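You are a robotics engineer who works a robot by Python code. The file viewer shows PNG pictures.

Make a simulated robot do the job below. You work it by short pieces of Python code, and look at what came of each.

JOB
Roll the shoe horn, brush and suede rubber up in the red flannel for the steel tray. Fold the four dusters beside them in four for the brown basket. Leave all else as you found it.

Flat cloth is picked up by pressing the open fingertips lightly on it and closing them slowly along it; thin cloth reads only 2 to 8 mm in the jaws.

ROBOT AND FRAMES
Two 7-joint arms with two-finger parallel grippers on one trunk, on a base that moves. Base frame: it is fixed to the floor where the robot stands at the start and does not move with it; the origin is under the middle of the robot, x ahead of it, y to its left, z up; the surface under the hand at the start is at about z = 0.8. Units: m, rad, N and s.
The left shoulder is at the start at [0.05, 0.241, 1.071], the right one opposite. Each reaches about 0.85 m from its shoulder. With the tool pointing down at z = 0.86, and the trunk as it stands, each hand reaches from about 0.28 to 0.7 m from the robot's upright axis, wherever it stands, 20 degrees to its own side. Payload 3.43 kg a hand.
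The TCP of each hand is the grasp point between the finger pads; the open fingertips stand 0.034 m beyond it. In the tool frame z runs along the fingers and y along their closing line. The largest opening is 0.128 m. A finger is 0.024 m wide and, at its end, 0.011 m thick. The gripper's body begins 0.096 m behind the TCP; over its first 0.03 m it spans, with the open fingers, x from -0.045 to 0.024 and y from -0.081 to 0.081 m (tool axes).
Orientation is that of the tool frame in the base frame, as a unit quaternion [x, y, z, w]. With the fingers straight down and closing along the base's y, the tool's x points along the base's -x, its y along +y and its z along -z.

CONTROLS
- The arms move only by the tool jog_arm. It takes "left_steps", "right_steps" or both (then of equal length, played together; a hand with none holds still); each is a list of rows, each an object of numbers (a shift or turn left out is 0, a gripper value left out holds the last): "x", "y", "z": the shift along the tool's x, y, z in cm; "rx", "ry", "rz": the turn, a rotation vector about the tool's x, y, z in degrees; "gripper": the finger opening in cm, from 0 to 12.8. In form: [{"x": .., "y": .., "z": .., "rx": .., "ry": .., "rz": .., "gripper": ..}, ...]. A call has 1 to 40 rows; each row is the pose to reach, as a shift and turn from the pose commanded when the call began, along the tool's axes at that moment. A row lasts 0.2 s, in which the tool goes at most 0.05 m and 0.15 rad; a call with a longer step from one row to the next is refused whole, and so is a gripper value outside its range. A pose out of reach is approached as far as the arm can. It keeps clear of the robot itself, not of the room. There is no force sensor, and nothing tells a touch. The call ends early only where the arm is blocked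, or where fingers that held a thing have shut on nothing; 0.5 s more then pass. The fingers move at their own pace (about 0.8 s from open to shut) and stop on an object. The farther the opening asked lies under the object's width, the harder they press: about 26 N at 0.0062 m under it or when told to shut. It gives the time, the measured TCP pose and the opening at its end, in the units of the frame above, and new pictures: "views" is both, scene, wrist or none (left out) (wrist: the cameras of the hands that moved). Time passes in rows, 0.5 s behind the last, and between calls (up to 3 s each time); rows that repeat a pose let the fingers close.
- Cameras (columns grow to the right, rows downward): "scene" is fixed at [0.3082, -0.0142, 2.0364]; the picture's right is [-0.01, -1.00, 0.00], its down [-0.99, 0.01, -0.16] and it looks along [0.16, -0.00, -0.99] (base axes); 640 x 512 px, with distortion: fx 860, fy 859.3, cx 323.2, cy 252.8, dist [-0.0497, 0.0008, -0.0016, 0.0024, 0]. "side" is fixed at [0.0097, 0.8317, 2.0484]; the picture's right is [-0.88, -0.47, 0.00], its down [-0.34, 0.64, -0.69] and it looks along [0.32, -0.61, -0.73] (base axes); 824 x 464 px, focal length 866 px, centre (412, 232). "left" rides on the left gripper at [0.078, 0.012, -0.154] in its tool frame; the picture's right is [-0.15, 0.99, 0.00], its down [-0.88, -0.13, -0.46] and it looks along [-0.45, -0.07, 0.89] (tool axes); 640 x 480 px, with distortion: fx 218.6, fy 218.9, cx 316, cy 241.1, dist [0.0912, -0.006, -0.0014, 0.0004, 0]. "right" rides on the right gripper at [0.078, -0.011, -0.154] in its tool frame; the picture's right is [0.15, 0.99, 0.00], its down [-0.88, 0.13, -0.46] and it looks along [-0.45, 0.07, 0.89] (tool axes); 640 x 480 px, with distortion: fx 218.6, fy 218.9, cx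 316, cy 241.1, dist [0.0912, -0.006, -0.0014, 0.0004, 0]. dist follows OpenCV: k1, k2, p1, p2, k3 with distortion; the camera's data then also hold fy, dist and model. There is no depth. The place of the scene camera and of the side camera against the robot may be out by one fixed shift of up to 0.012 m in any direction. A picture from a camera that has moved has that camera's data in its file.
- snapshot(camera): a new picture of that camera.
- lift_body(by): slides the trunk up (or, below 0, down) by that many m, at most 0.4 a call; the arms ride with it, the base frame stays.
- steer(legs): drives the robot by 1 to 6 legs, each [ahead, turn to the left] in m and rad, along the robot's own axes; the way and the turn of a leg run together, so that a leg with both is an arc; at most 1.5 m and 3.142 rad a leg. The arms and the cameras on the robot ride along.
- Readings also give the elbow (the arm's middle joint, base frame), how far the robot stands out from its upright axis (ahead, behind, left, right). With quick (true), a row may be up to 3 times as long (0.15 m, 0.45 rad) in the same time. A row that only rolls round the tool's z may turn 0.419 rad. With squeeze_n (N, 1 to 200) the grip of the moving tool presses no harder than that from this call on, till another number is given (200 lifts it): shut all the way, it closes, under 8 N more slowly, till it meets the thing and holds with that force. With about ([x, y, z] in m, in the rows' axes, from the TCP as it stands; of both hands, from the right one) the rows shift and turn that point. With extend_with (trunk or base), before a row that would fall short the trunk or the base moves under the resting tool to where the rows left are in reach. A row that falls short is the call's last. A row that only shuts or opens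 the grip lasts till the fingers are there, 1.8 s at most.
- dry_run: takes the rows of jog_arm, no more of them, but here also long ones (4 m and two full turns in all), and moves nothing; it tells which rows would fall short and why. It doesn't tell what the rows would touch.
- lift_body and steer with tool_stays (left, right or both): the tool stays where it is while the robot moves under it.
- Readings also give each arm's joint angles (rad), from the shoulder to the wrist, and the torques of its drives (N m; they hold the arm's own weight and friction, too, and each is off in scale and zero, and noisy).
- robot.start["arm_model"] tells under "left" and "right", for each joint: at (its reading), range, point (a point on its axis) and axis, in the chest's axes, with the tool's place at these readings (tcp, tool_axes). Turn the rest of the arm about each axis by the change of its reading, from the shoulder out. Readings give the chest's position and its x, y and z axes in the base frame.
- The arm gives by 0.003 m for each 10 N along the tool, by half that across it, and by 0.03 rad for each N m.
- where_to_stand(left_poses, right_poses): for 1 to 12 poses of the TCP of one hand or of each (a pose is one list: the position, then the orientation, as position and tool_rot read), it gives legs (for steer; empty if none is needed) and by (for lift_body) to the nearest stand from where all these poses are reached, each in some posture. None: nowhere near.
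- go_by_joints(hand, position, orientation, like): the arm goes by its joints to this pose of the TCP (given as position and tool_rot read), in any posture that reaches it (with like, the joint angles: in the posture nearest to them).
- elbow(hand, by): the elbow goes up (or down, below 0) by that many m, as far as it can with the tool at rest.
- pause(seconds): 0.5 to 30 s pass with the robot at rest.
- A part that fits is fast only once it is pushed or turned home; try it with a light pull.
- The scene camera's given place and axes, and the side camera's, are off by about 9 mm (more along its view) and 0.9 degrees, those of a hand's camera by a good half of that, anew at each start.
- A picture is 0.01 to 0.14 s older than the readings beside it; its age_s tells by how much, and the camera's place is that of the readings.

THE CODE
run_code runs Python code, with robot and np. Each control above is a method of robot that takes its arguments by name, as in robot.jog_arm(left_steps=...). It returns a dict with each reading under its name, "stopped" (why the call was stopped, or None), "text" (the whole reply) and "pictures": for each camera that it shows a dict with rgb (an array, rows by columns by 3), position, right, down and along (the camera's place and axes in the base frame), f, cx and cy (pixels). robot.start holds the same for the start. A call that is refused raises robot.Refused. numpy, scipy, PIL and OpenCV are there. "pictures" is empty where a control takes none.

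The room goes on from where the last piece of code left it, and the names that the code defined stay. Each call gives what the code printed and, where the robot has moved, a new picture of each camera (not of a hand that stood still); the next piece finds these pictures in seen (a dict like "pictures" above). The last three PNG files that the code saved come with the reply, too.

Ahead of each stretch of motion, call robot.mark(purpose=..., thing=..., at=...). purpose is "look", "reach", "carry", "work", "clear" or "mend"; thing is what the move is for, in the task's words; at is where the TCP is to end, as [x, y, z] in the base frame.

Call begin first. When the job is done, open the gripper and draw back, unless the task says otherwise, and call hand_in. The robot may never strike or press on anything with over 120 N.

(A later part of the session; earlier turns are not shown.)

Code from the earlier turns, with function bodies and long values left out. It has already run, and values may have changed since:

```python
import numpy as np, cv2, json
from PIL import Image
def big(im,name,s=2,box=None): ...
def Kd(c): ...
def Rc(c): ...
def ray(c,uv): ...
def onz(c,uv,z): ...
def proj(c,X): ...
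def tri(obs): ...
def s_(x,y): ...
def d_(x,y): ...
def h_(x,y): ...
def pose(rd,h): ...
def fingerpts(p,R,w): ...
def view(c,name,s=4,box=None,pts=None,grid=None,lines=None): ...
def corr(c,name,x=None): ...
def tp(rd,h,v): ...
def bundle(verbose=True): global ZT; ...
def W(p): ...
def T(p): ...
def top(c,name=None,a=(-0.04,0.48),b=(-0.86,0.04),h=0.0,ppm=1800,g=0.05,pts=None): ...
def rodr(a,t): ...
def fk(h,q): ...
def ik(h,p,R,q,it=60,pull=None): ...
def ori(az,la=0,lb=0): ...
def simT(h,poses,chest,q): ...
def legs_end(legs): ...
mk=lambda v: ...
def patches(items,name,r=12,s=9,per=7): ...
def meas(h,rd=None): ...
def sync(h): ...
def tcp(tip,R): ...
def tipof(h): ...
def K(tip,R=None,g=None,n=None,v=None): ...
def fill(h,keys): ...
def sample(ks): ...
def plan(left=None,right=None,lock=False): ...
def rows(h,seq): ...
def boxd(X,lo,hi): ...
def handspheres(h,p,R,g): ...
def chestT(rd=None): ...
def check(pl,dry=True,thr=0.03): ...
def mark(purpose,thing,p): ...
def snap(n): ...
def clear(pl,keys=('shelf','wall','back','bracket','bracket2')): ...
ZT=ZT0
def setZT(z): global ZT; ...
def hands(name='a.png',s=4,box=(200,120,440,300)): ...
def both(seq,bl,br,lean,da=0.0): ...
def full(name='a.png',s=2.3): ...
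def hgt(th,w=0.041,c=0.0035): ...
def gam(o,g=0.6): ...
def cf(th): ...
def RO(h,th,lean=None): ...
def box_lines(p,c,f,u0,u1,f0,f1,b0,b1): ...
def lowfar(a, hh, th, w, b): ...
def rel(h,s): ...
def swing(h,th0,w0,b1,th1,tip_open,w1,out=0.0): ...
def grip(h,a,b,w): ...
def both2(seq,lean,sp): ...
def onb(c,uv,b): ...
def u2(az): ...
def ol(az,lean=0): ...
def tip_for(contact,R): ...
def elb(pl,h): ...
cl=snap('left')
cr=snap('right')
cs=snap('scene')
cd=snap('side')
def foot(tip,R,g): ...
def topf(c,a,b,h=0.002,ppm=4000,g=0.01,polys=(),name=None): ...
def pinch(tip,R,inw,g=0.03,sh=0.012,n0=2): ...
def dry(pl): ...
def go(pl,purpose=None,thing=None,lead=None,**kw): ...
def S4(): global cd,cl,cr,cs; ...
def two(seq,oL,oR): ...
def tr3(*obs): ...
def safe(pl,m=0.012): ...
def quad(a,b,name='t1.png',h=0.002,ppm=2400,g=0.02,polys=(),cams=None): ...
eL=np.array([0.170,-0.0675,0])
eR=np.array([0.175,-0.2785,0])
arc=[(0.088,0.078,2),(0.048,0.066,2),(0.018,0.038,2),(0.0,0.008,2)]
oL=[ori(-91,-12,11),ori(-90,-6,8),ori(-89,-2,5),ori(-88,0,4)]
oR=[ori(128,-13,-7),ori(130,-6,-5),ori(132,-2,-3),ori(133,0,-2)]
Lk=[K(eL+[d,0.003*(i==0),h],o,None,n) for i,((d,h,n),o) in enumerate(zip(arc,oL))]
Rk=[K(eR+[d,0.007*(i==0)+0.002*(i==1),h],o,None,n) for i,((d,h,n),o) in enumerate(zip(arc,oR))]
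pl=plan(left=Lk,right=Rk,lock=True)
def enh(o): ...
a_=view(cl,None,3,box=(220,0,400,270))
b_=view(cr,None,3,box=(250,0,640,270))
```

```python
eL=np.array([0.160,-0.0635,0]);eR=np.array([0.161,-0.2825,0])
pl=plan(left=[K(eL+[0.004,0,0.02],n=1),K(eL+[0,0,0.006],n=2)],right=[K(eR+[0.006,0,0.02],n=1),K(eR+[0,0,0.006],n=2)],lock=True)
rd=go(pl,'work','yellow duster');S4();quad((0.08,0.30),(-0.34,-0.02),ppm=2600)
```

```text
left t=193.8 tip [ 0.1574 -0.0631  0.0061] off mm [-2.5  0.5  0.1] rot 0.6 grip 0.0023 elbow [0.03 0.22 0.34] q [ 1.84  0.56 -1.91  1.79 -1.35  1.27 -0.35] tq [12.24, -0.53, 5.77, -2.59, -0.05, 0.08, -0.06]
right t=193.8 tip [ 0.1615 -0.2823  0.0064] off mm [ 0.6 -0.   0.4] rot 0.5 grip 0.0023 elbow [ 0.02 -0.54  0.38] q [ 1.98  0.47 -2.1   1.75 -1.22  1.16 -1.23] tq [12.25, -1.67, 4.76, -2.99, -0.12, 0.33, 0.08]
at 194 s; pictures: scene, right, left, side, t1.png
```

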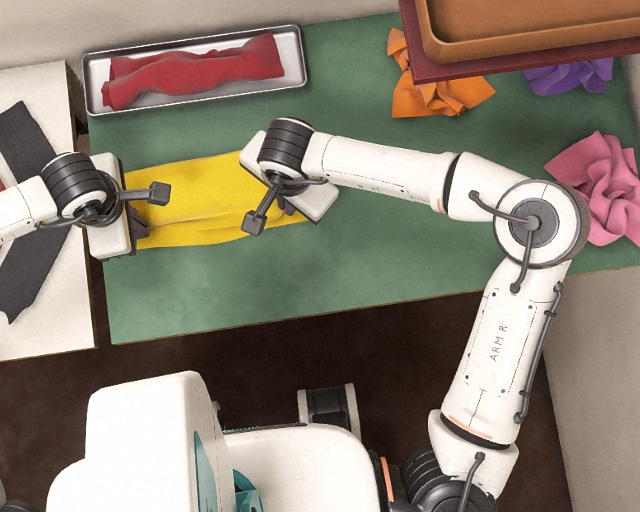

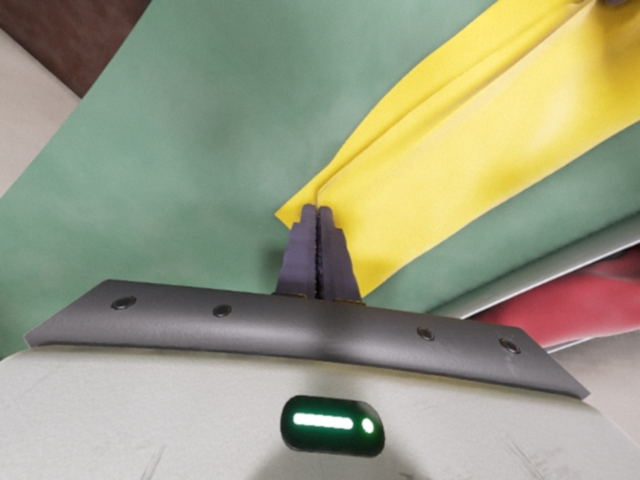

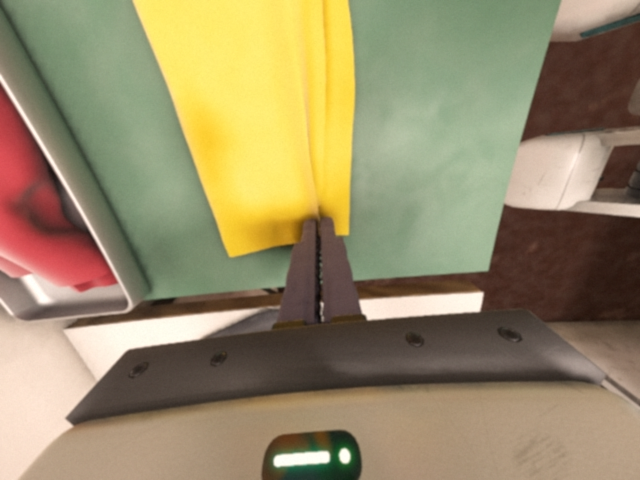

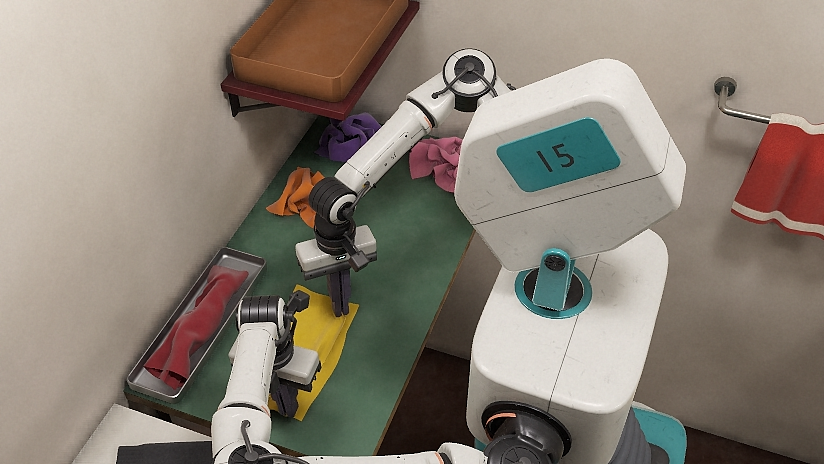

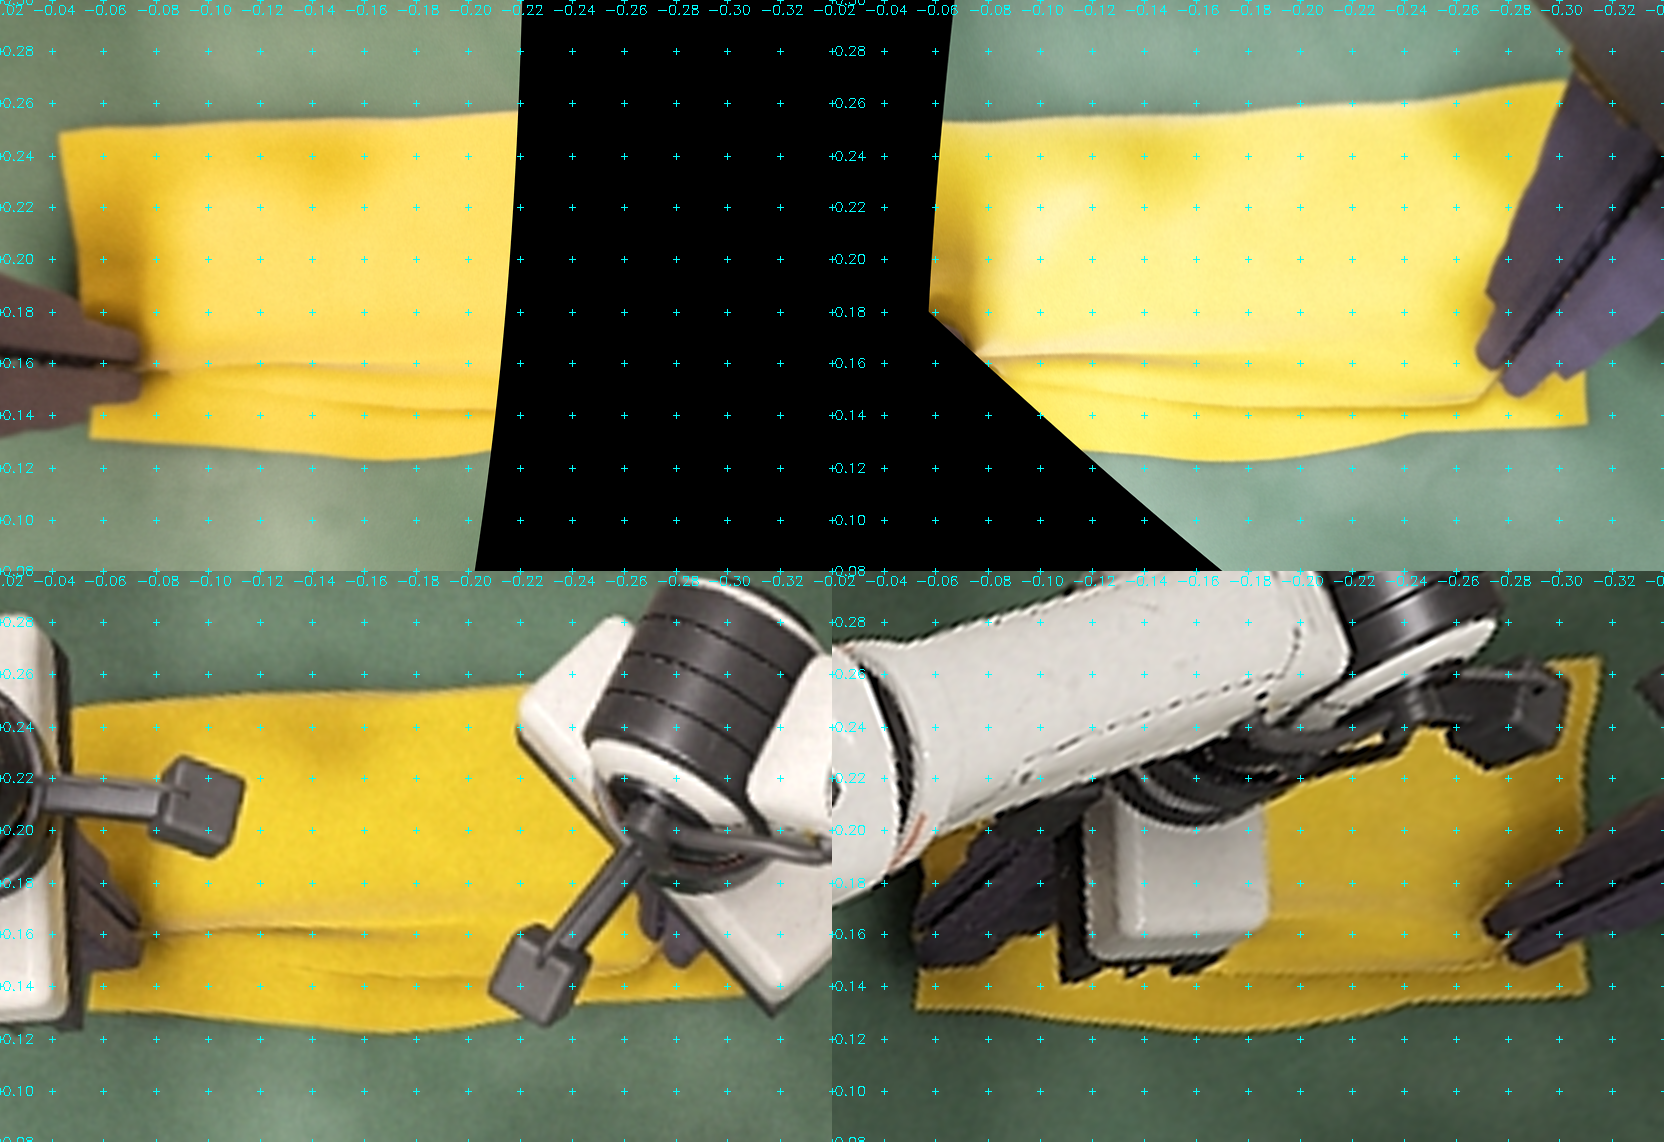

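```python
tl=tipof('left');tr=tipof('right')
Lk=[K(tl+0.016*u2(182)+[0,0,-0.001],None,0.036,n=4),K(tl+0.017*u2(182)+[0,0.003,0.03],None,0.036,n=2),K((0.15,-0.015,0.08),ori(-90,0,24),0.036,n=4)]
Rk=[K(tr+0.012*u2(223)+[0,0,-0.001],None,0.028,n=4),K(tr+0.013*u2(223)+[0,0,0.03],None,0.03,n=2),K((0.19,-0.20,0.055),ori(170,0,0),0.06,n=5)]
pl=plan(left=Lk,right=Rk,lock=True);safe(pl)
rd=go(pl,'clear','yellow duster');S4();quad((0.08,0.30),(-0.34,-0.02),ppm=2600)
```

```text
left t=196.5 tip [ 0.1472 -0.0153  0.0797] off mm [-2.8 -0.3 -0.3] rot 0.4 grip 0.0363 elbow [-0.05  0.32  0.32] q [ 1.84  0.99 -1.75  1.9  -1.15  1.24 -0.69] tq [11.06, -1.59, 6.65, -2.22, 0.24, -0.27, -0.04]
right t=196.5 tip [ 0.1905 -0.201   0.0553] off mm [ 0.7 -1.1  0.3] rot 0.4 grip 0.06 elbow [ 0.04 -0.46  0.38] q [ 1.94  0.21 -1.93  1.44 -1.16  1.36 -1.86] tq [13.73, -1.4, 4.99, -3.28, -0.09, 0.16, 0.09]
at 196 s; pictures: scene, right, left, side, t1.png
```

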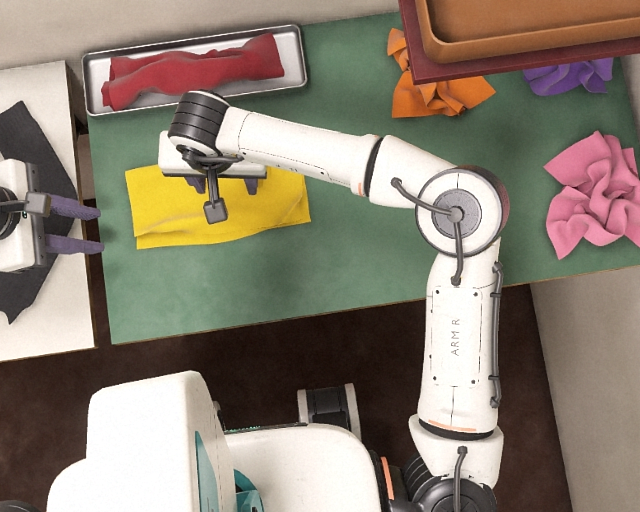

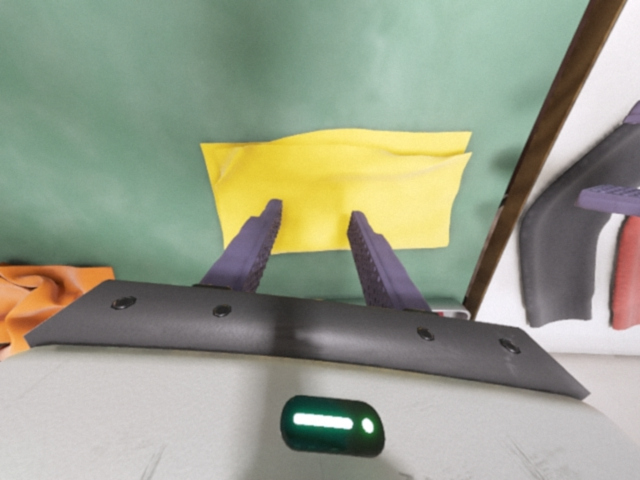

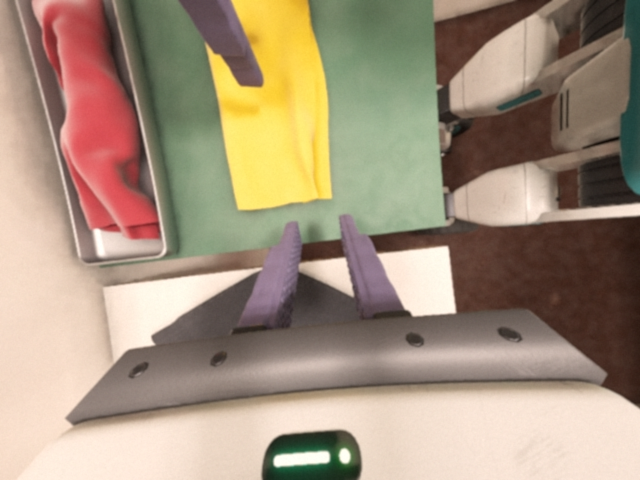

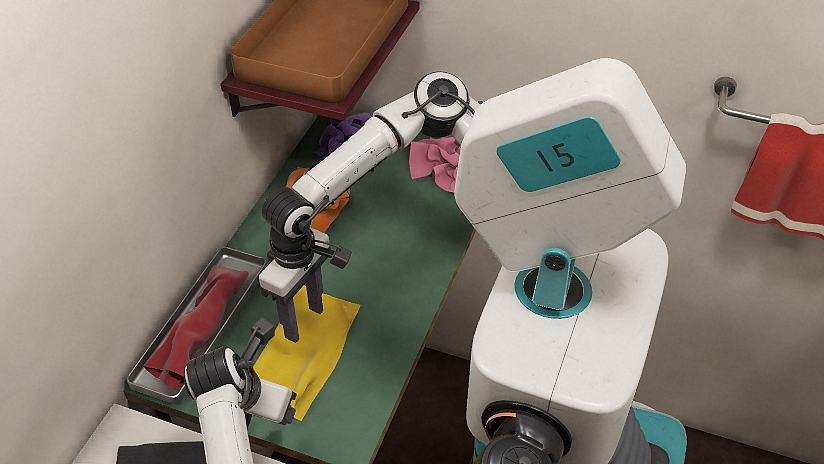

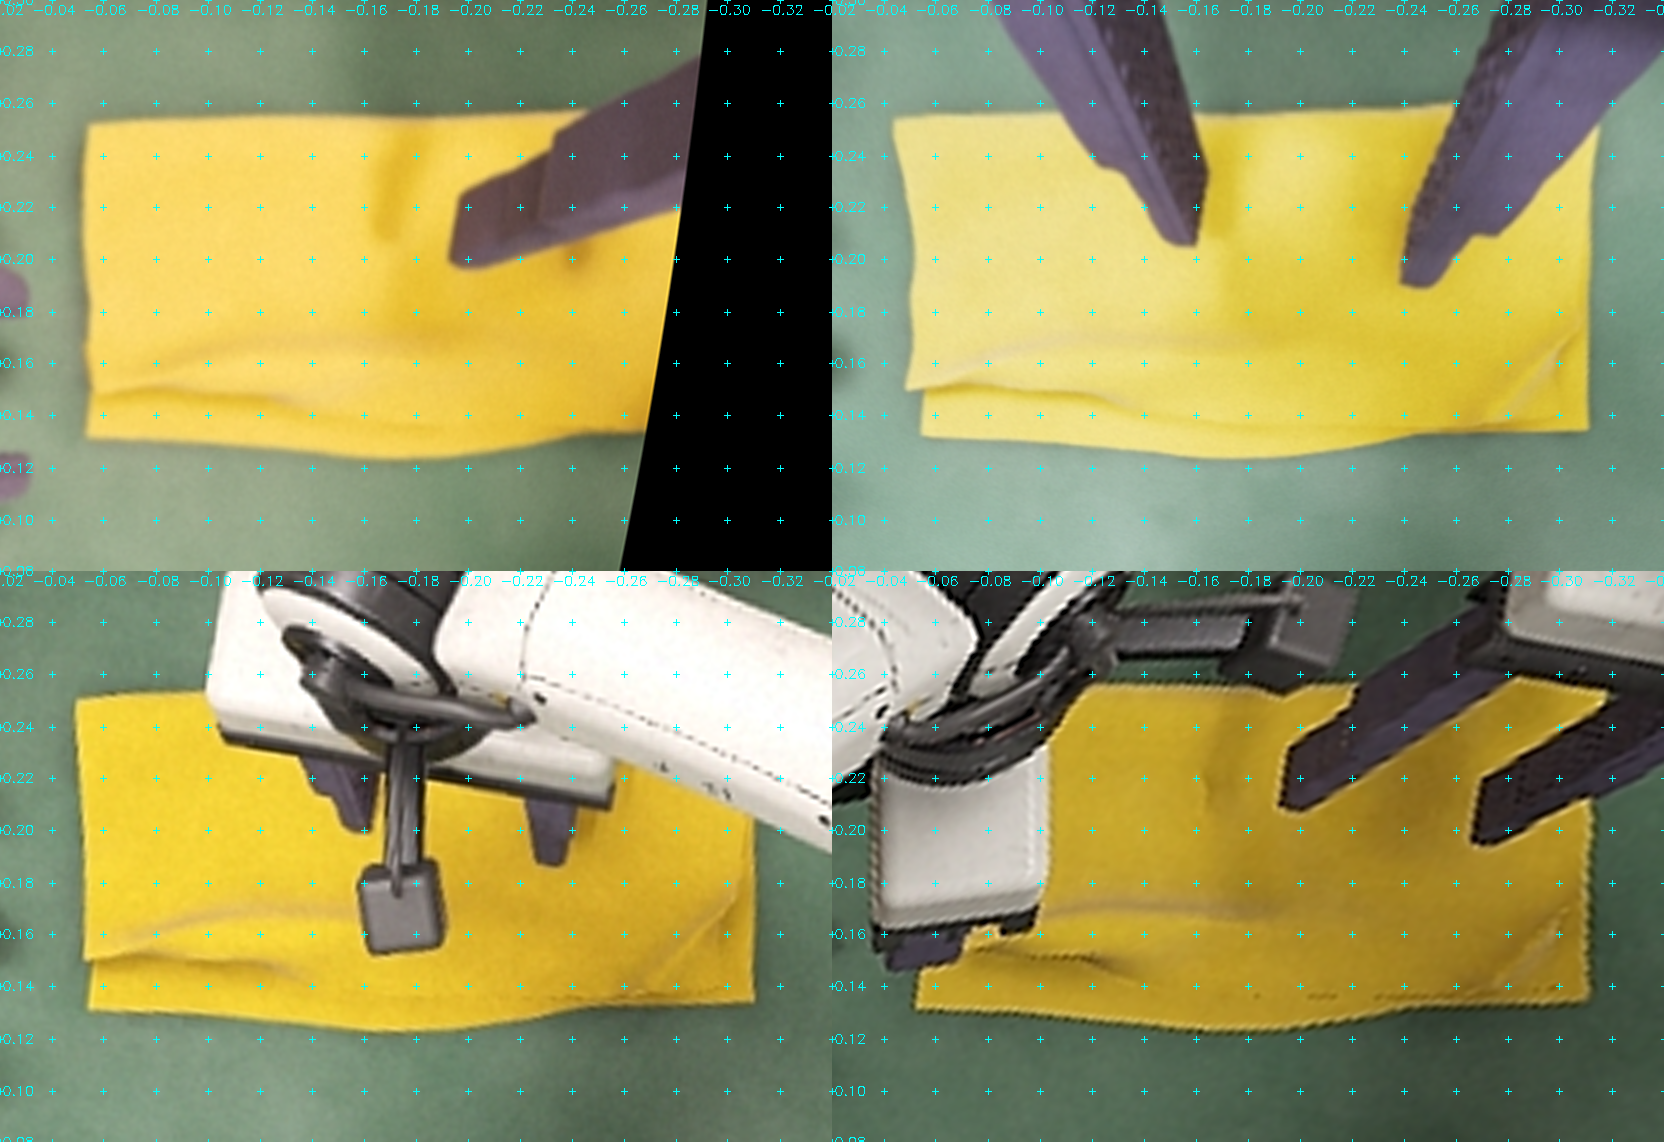

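```python
a_=view(cl,None,9,box=(255,140,345,220));b_=view(cr,None,9,box=(390,115,480,195))
Image.fromarray(np.vstack([np.hstack([a_,b_]),np.hstack([enh(a_),enh(b_)])])).save('t1.png')
```

```text
at 196 s; pictures: t1.png
```

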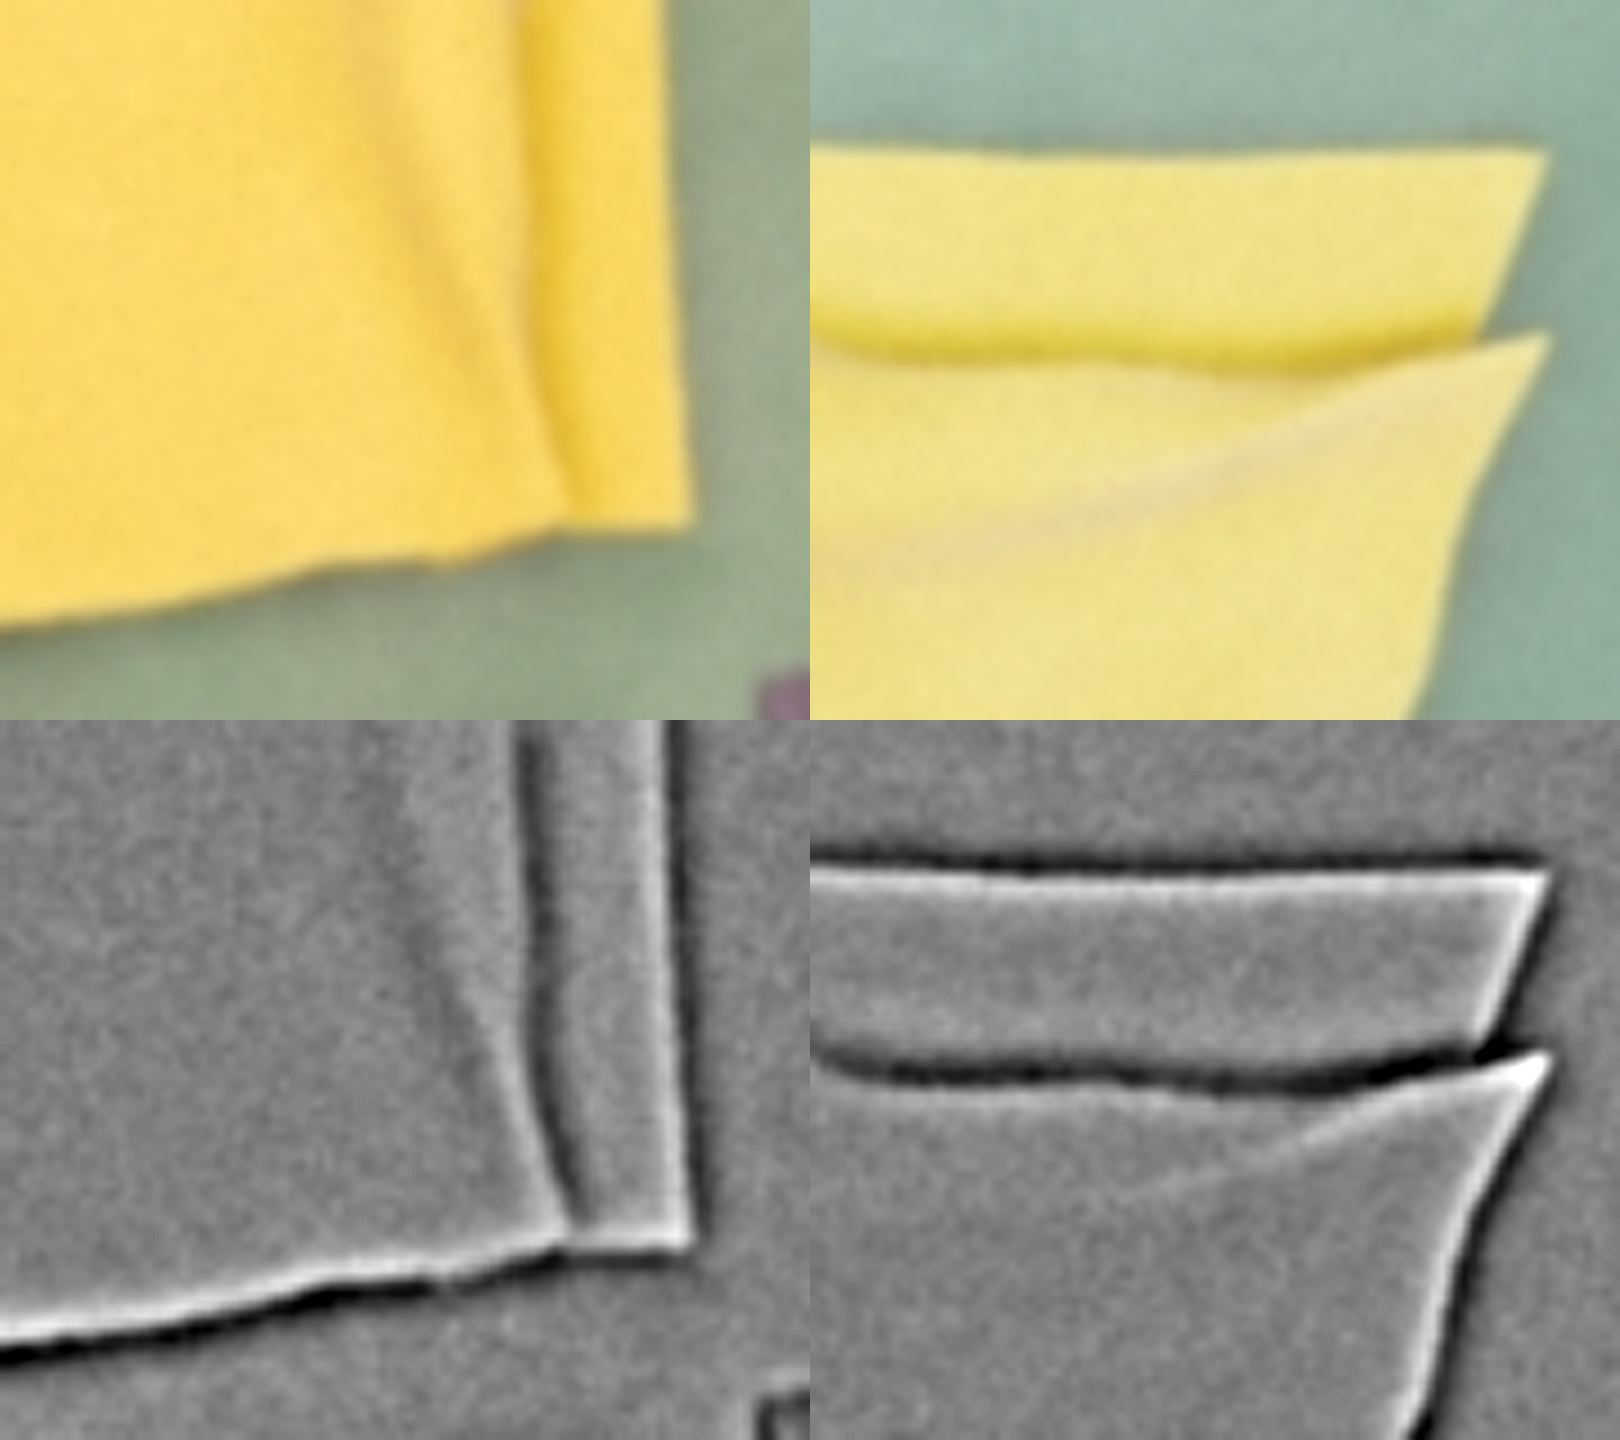

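```python
Rm=ol(182,0);tm=np.array([0.193,-0.1815,0.0005])
pl=plan(right=[K(tm+[0,0,0.012],Rm,0.06,n=3),K(tm,Rm,0.06,n=2),K(tm,Rm,0.0,n=9),K(tm,Rm,0.0,n=1)]);safe(pl)
rd=go(pl,'work','yellow duster',squeeze_n=15);S4();quad((0.08,0.30),(-0.34,-0.02),ppm=2600)
```

```text
right t=202.9 tip [ 0.1935 -0.1813  0.0029] off mm [ 0.4 -0.   2.4] rot 0.5 grip 0.0032 elbow [ 0.06 -0.44  0.35] q [ 1.84  0.15 -1.96  1.4  -1.24  1.28 -2.04] tq [11.99, -0.45, 3.44, -2.3, -0.16, 0.23, 0.09]
at 203 s; pictures: scene, right, side, t1.png
```

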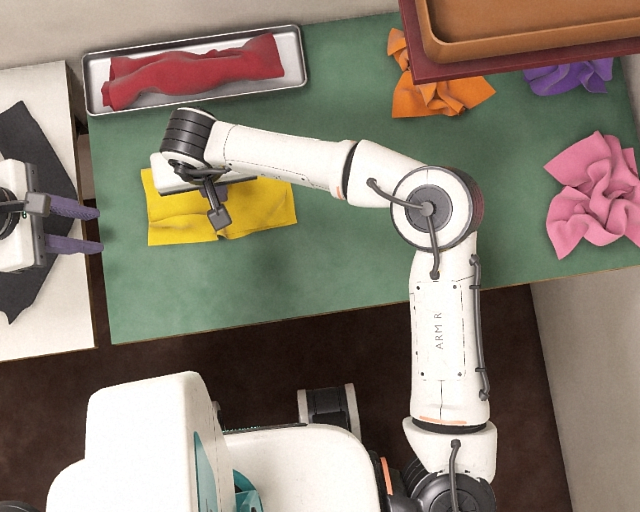

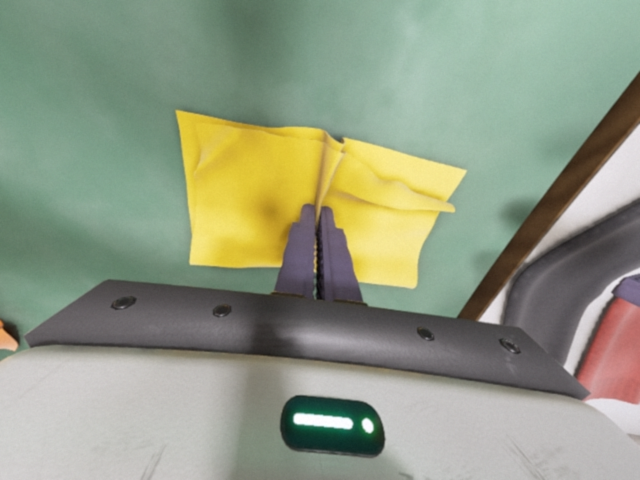

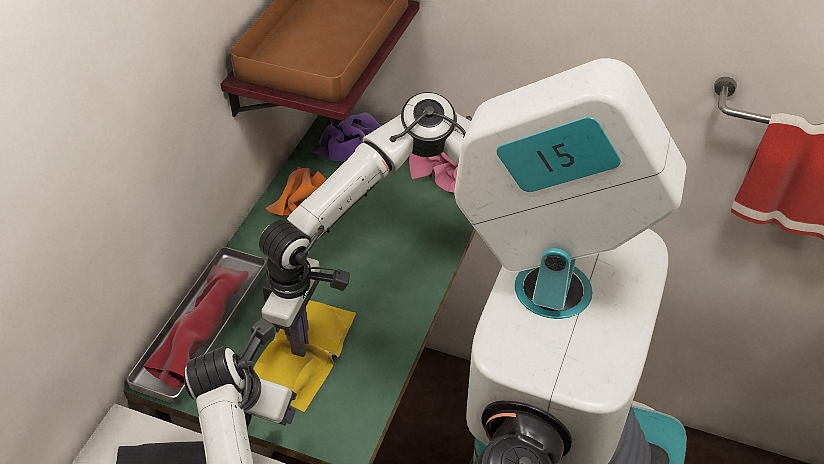

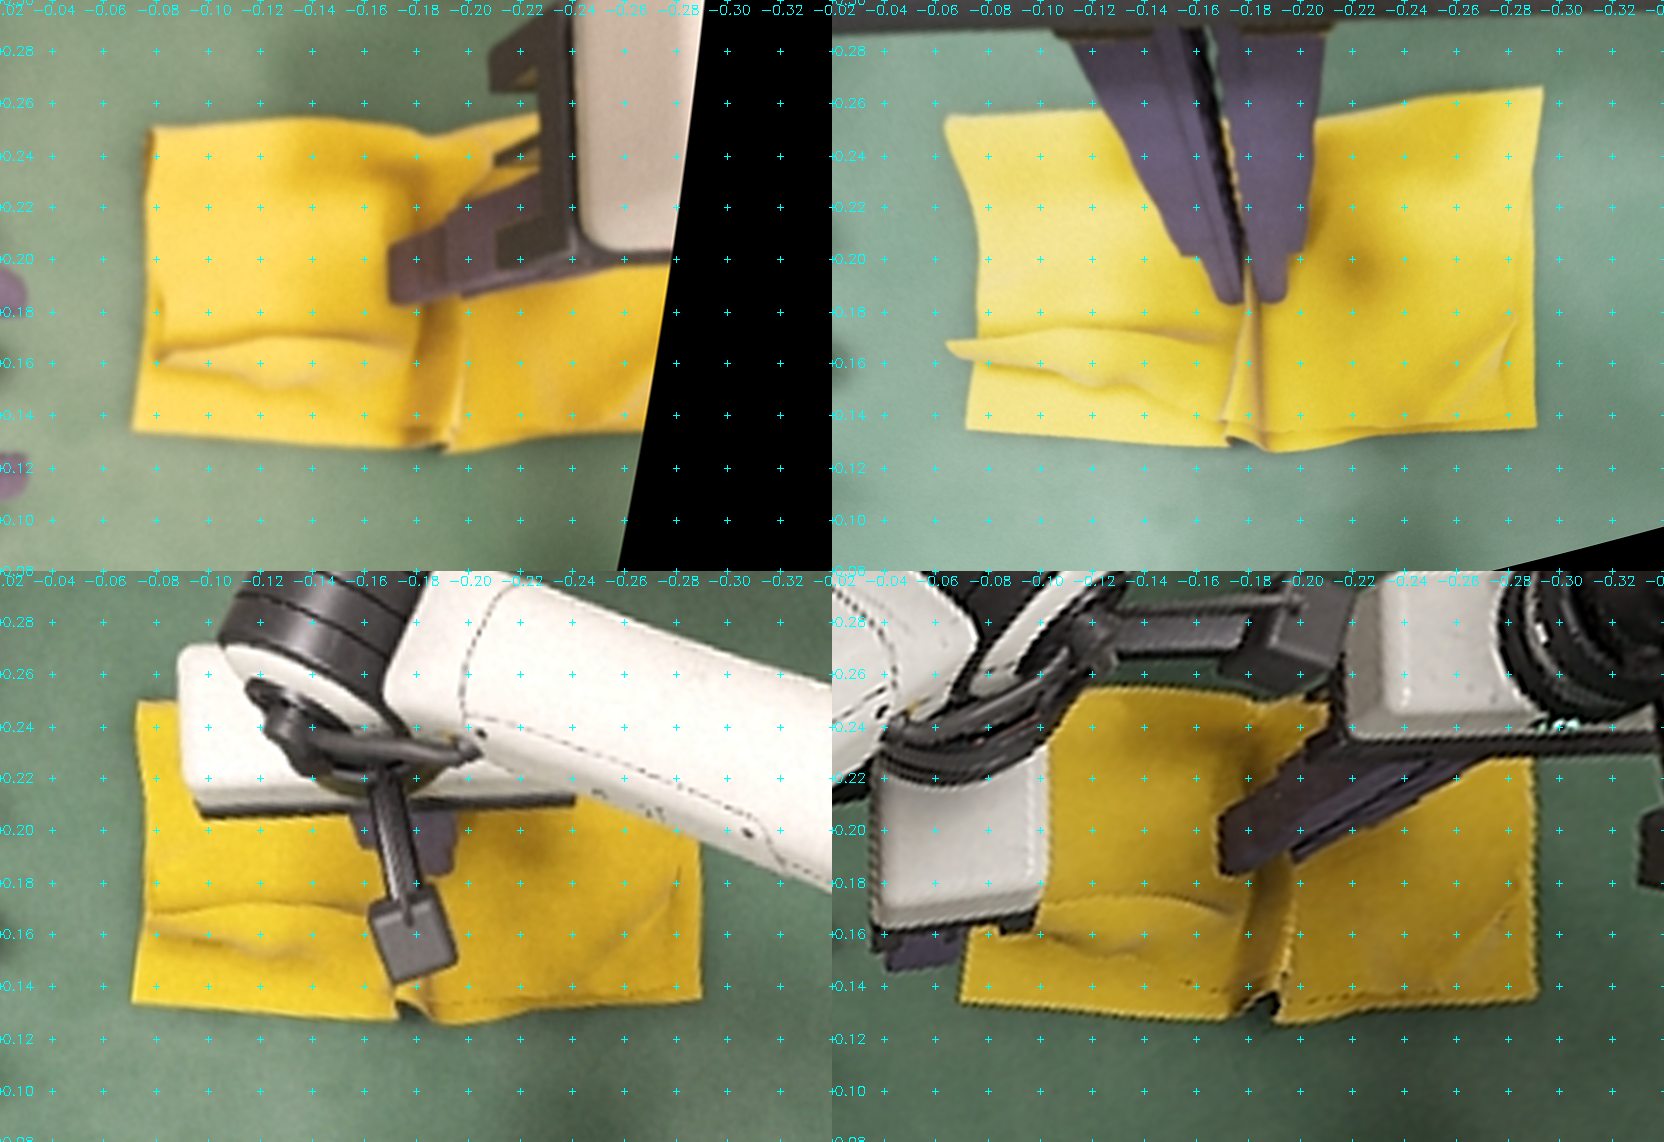

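```python
pl=plan(right=[K(tm+[0,0,0.03],n=2),K(tm+[0,0,0.15],n=5)]);safe(pl)
rd=go(pl,'work','yellow duster');S4();full('t1.png');view(cd,'t2.png',6,box=(220,230,380,420))
```

```text
right t=204.8 tip [ 0.1939 -0.182   0.1512] off mm [ 0.9 -0.7  0.7] rot 0.4 grip 0.0032 elbow [ 0.03 -0.44  0.41] q [ 2.05  0.14 -1.81  1.28 -1.07  1.56 -2.12] tq [12.97, -0.19, 4.5, -3.84, -0.22, 0.1, 0.19]
at 205 s; pictures: scene, right, side, t1.png, t2.png
```

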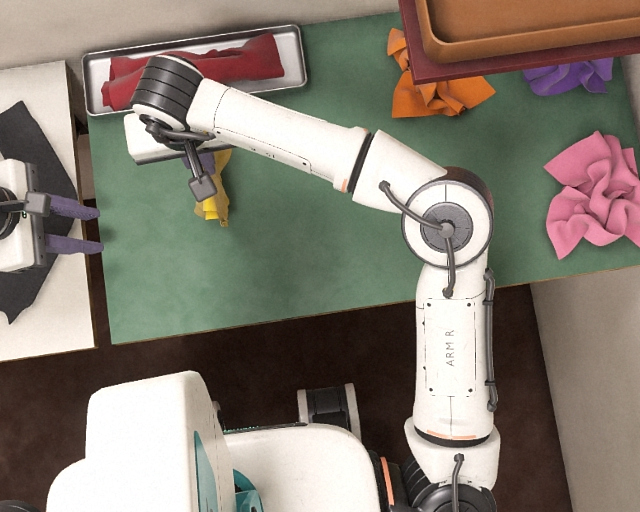

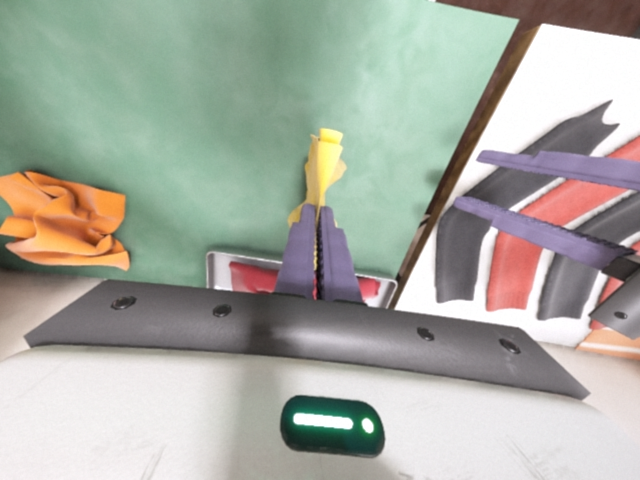

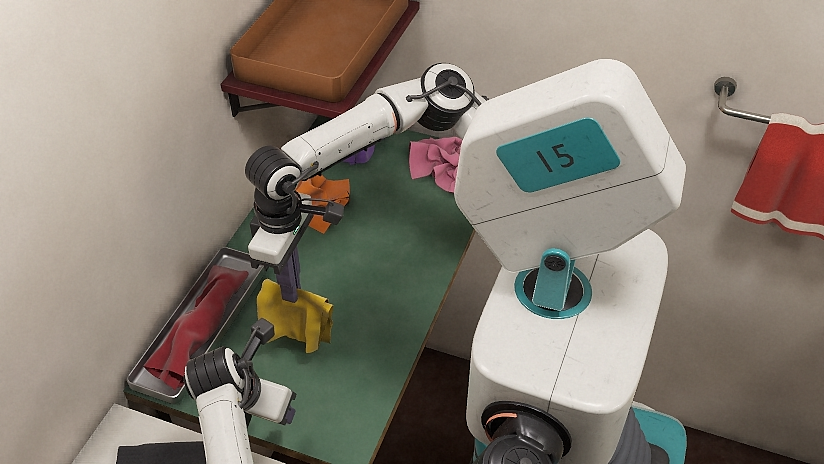

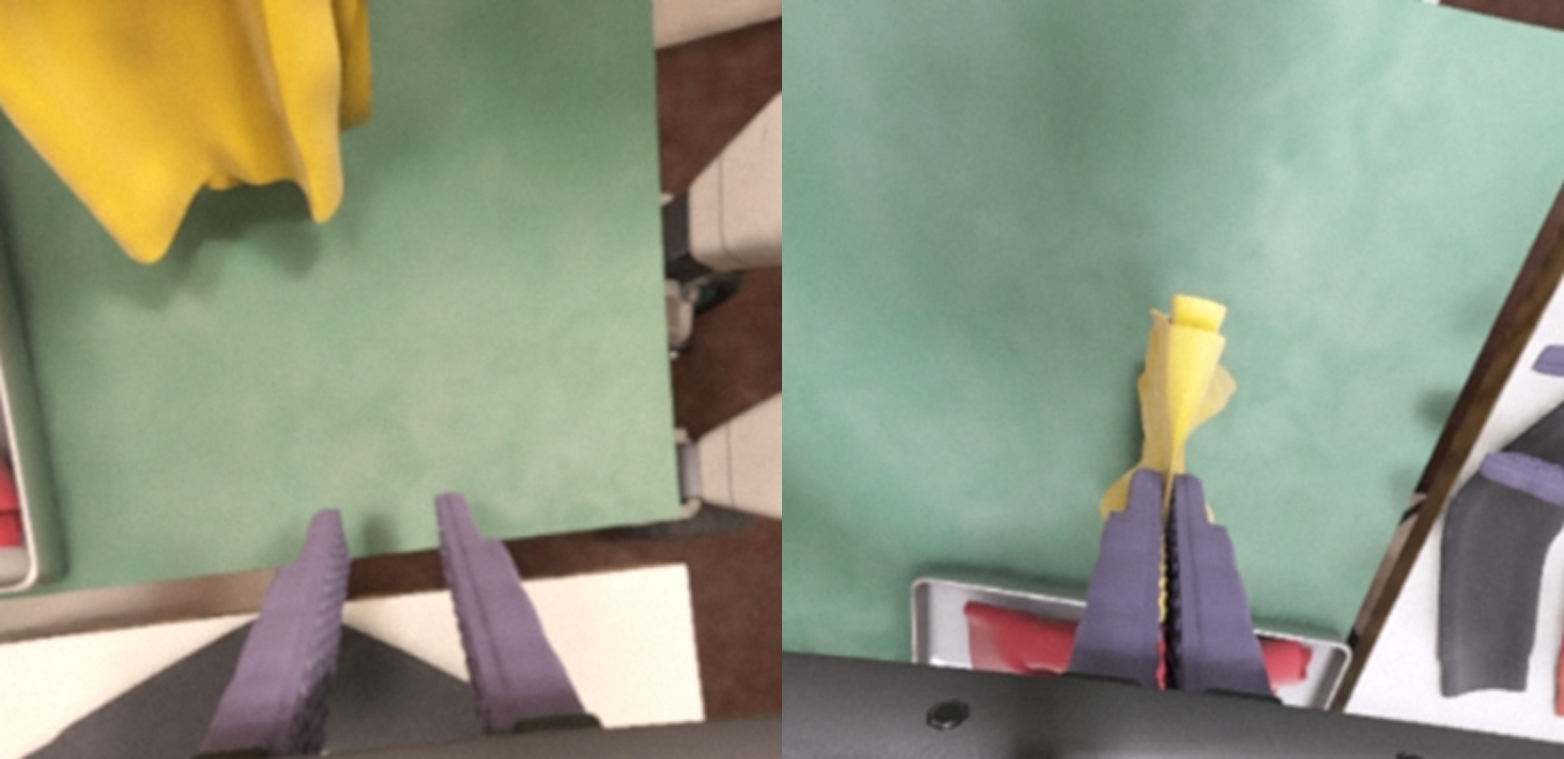

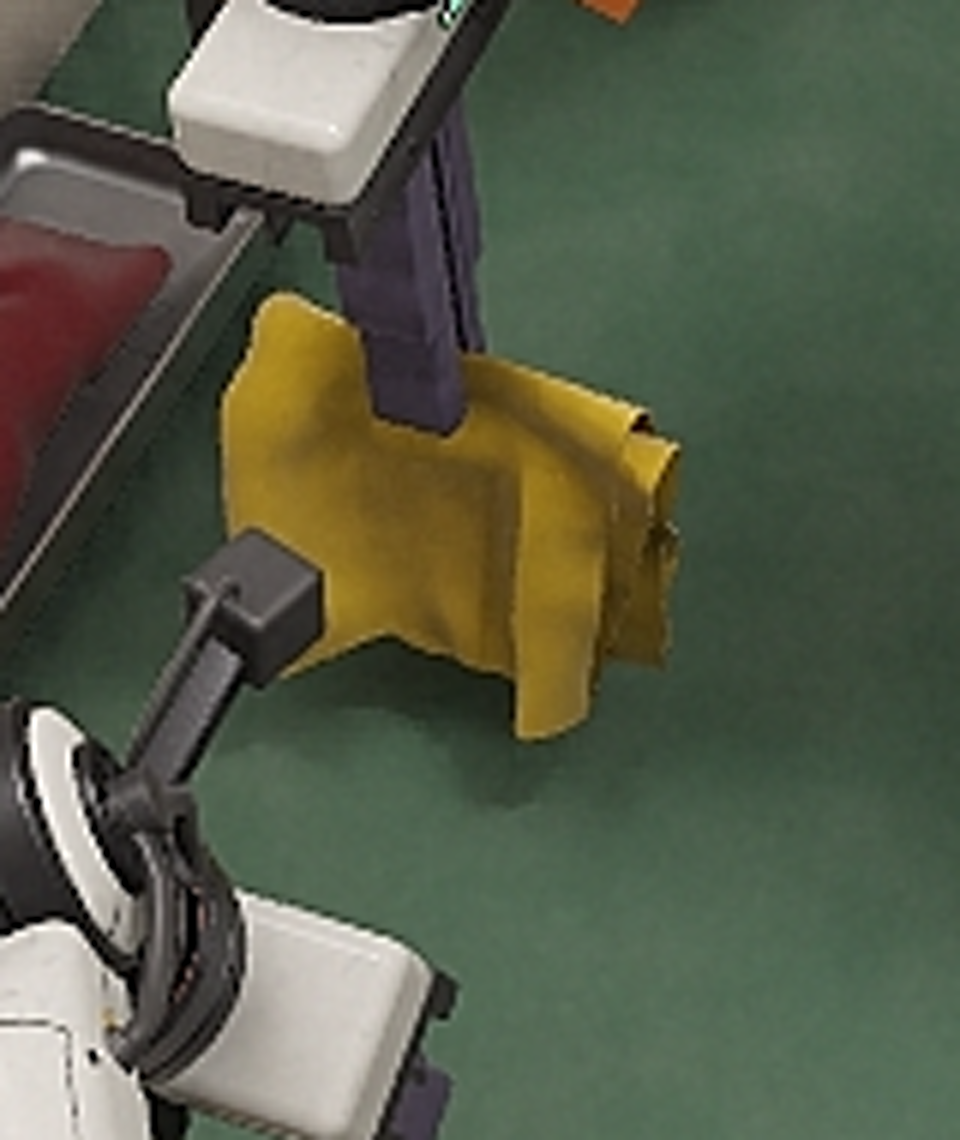

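```python
def rect(a0,a1,b0,b1,h): return W(np.array([[a0,b0,h],[a1,b0,h],[a1,b1,h],[a0,b1,h],[a0,b0,h]]))
ln=[rect(0.225,0.42,-0.462,-0.785,0.40),rect(0.225,0.42,-0.462,-0.785,0.337),rect(0.204,0.44,-0.441,-0.806,0.336)]
view(cd,'t1.png',7,box=(210,0,430,130),lines=ln,grid=10);view(cs,'t2.png',6,box=(390,0,640,100),lines=ln,grid=10)
```

```text
at 205 s; pictures: t1.png, t2.png
```

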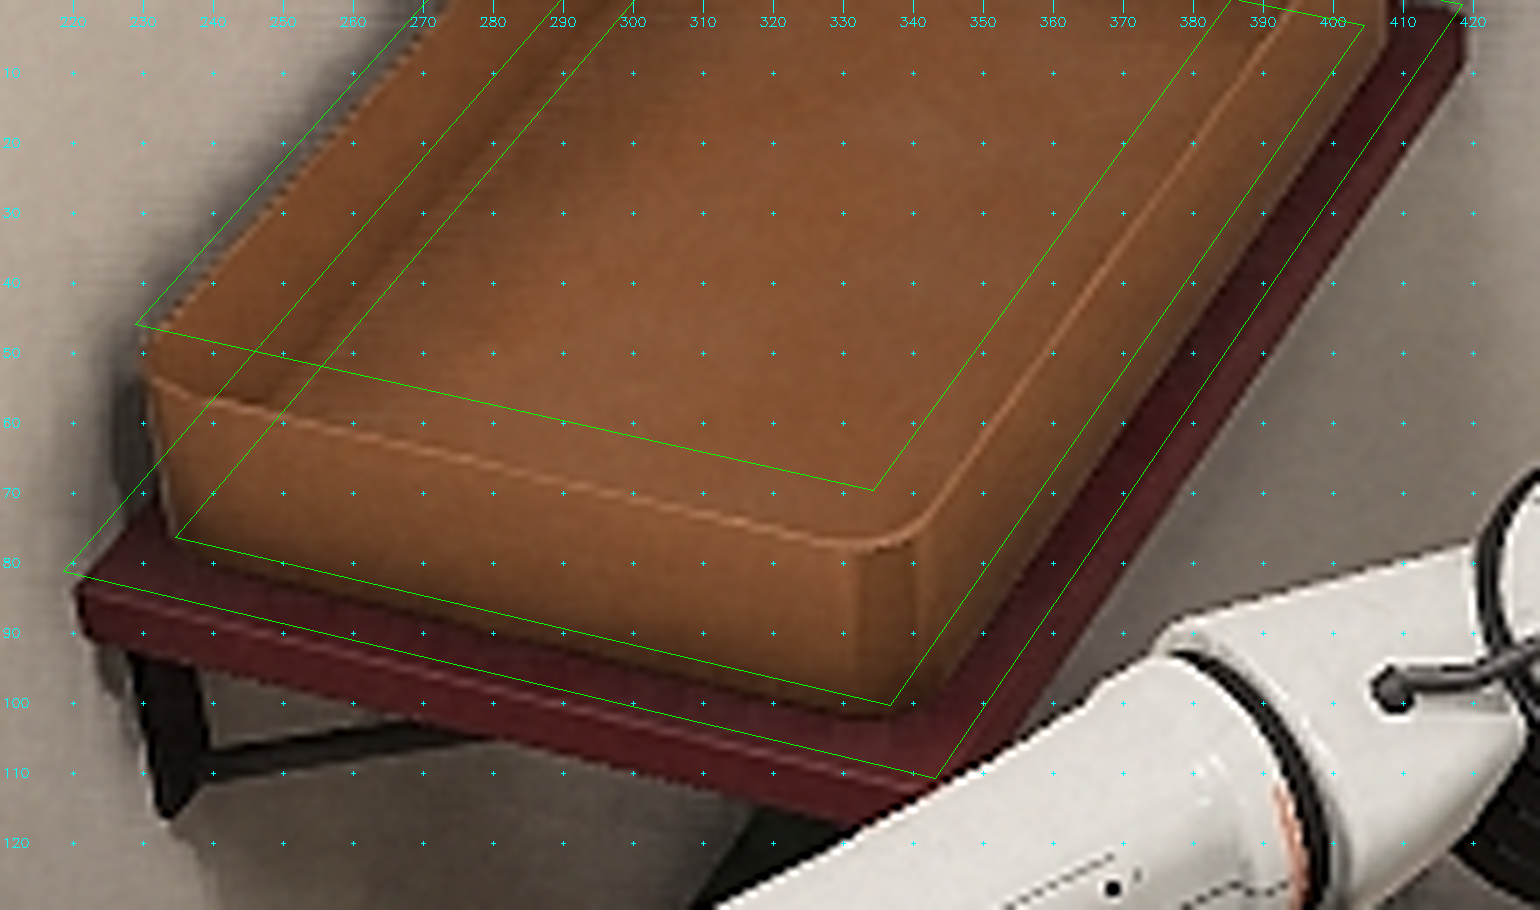

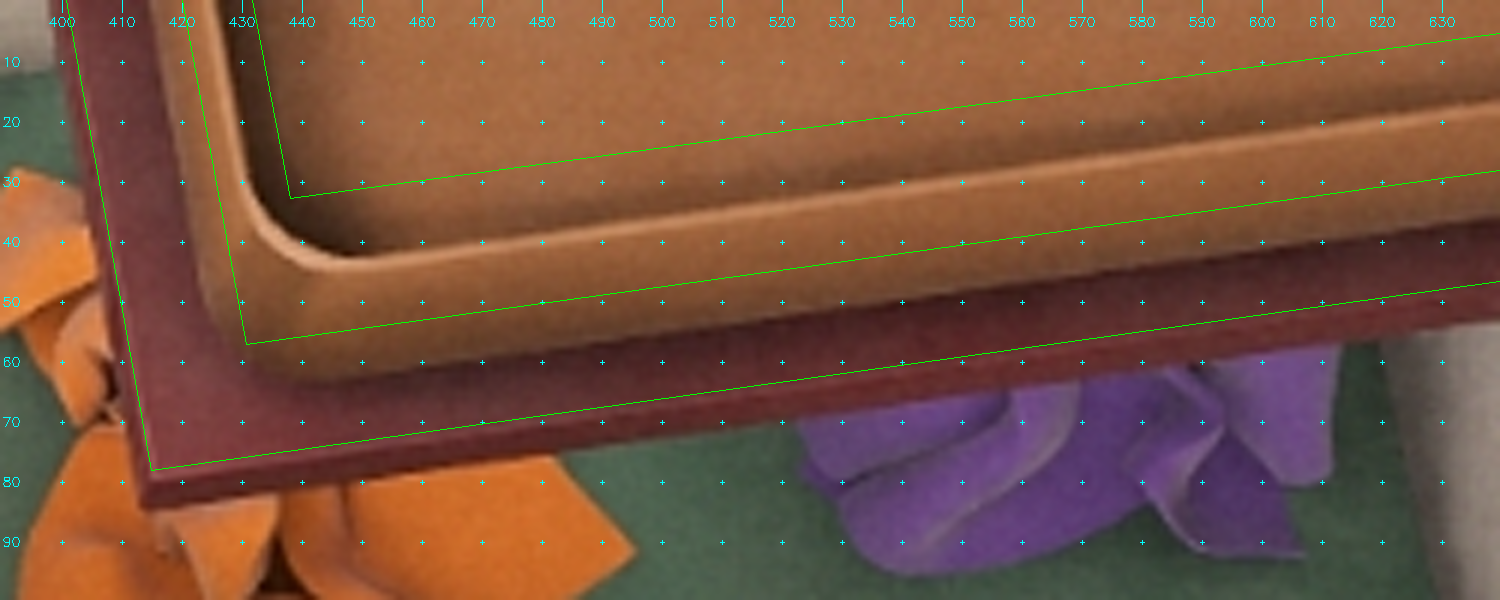

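```python
def edge(axis,obs):
    A=[];B=[]
    for c,uv in obs:
        p0=T(onz(c,uv,ZT+0.3));p1=T(onz(c,uv,ZT+0.4));k=(p1[axis]-p0[axis])/0.1
        A.append([1,-k]);B.append(p0[axis]-k*0.3)
    x=np.linalg.lstsq(np.array(A),np.array(B),rcond=None)[0];return x.round(4),(np.array(A)@x-B).round(4)
print('rim front',edge(0,[(cd,(350,61)),(cd,(380,19)),(cs,(460,41.7)),(cs,(600,22))]))
print('rim left',edge(1,[(cd,(250,59)),(cd,(320,75)),(cs,(426,10)),(cs,(429,25))]))
print('bottom left',edge(1,[(cd,(250,83.5)),(cd,(320,99.5)),(cs,(417,10)),(cs,(422,40))]))
print('shelf left',edge(1,[(cd,(250,89.5)),(cd,(320,106.5)),(cs,(401.5,10)),(cs,(411,60))]))
for h in(0.385,0.39): print(h,T(onz(cd,(250,27),ZT+h)),T(onz(cd,(270,5),ZT+h)),T(onz(cs,(460,41.7),ZT+h)),T(onz(cd,(350,61),ZT+h)))
print(T(onz(cs,(460,61),ZT+0.336)),T(onz(cd,(407,6),ZT+0.336)),T(onz(cd,(265,38),ZT+0.339)))
```

```text
rim front (array([0.2158, 0.3908]), array([ 0.0001, -0.0001,  0.0001, -0.0001]))
rim left (array([-0.457 ,  0.3863]), array([ 0.0001, -0.0001, -0.0001,  0.0001]))
bottom left (array([-0.457 ,  0.3339]), array([-0.0006,  0.0006,  0.0003, -0.0003]))
shelf left (array([-0.4405,  0.3341]), array([ 0.0005, -0.0005, -0.0003,  0.0003]))
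0.385 [ 0.4259 -0.5448  0.385 ] [ 0.4252 -0.6214  0.385 ] [ 0.218  -0.4861  0.385 ] [ 0.2193 -0.512   0.385 ]
0.39 [ 0.4216 -0.5382  0.39  ] [ 0.421  -0.6143  0.39  ] [ 0.216  -0.4849  0.39  ] [ 0.2162 -0.5056  0.39  ]
[ 0.216  -0.4933  0.336 ] [ 0.2173 -0.7786  0.336 ] [ 0.4222 -0.583   0.339 ]
at 205 s; pictures: none, as the robot has not moved
```

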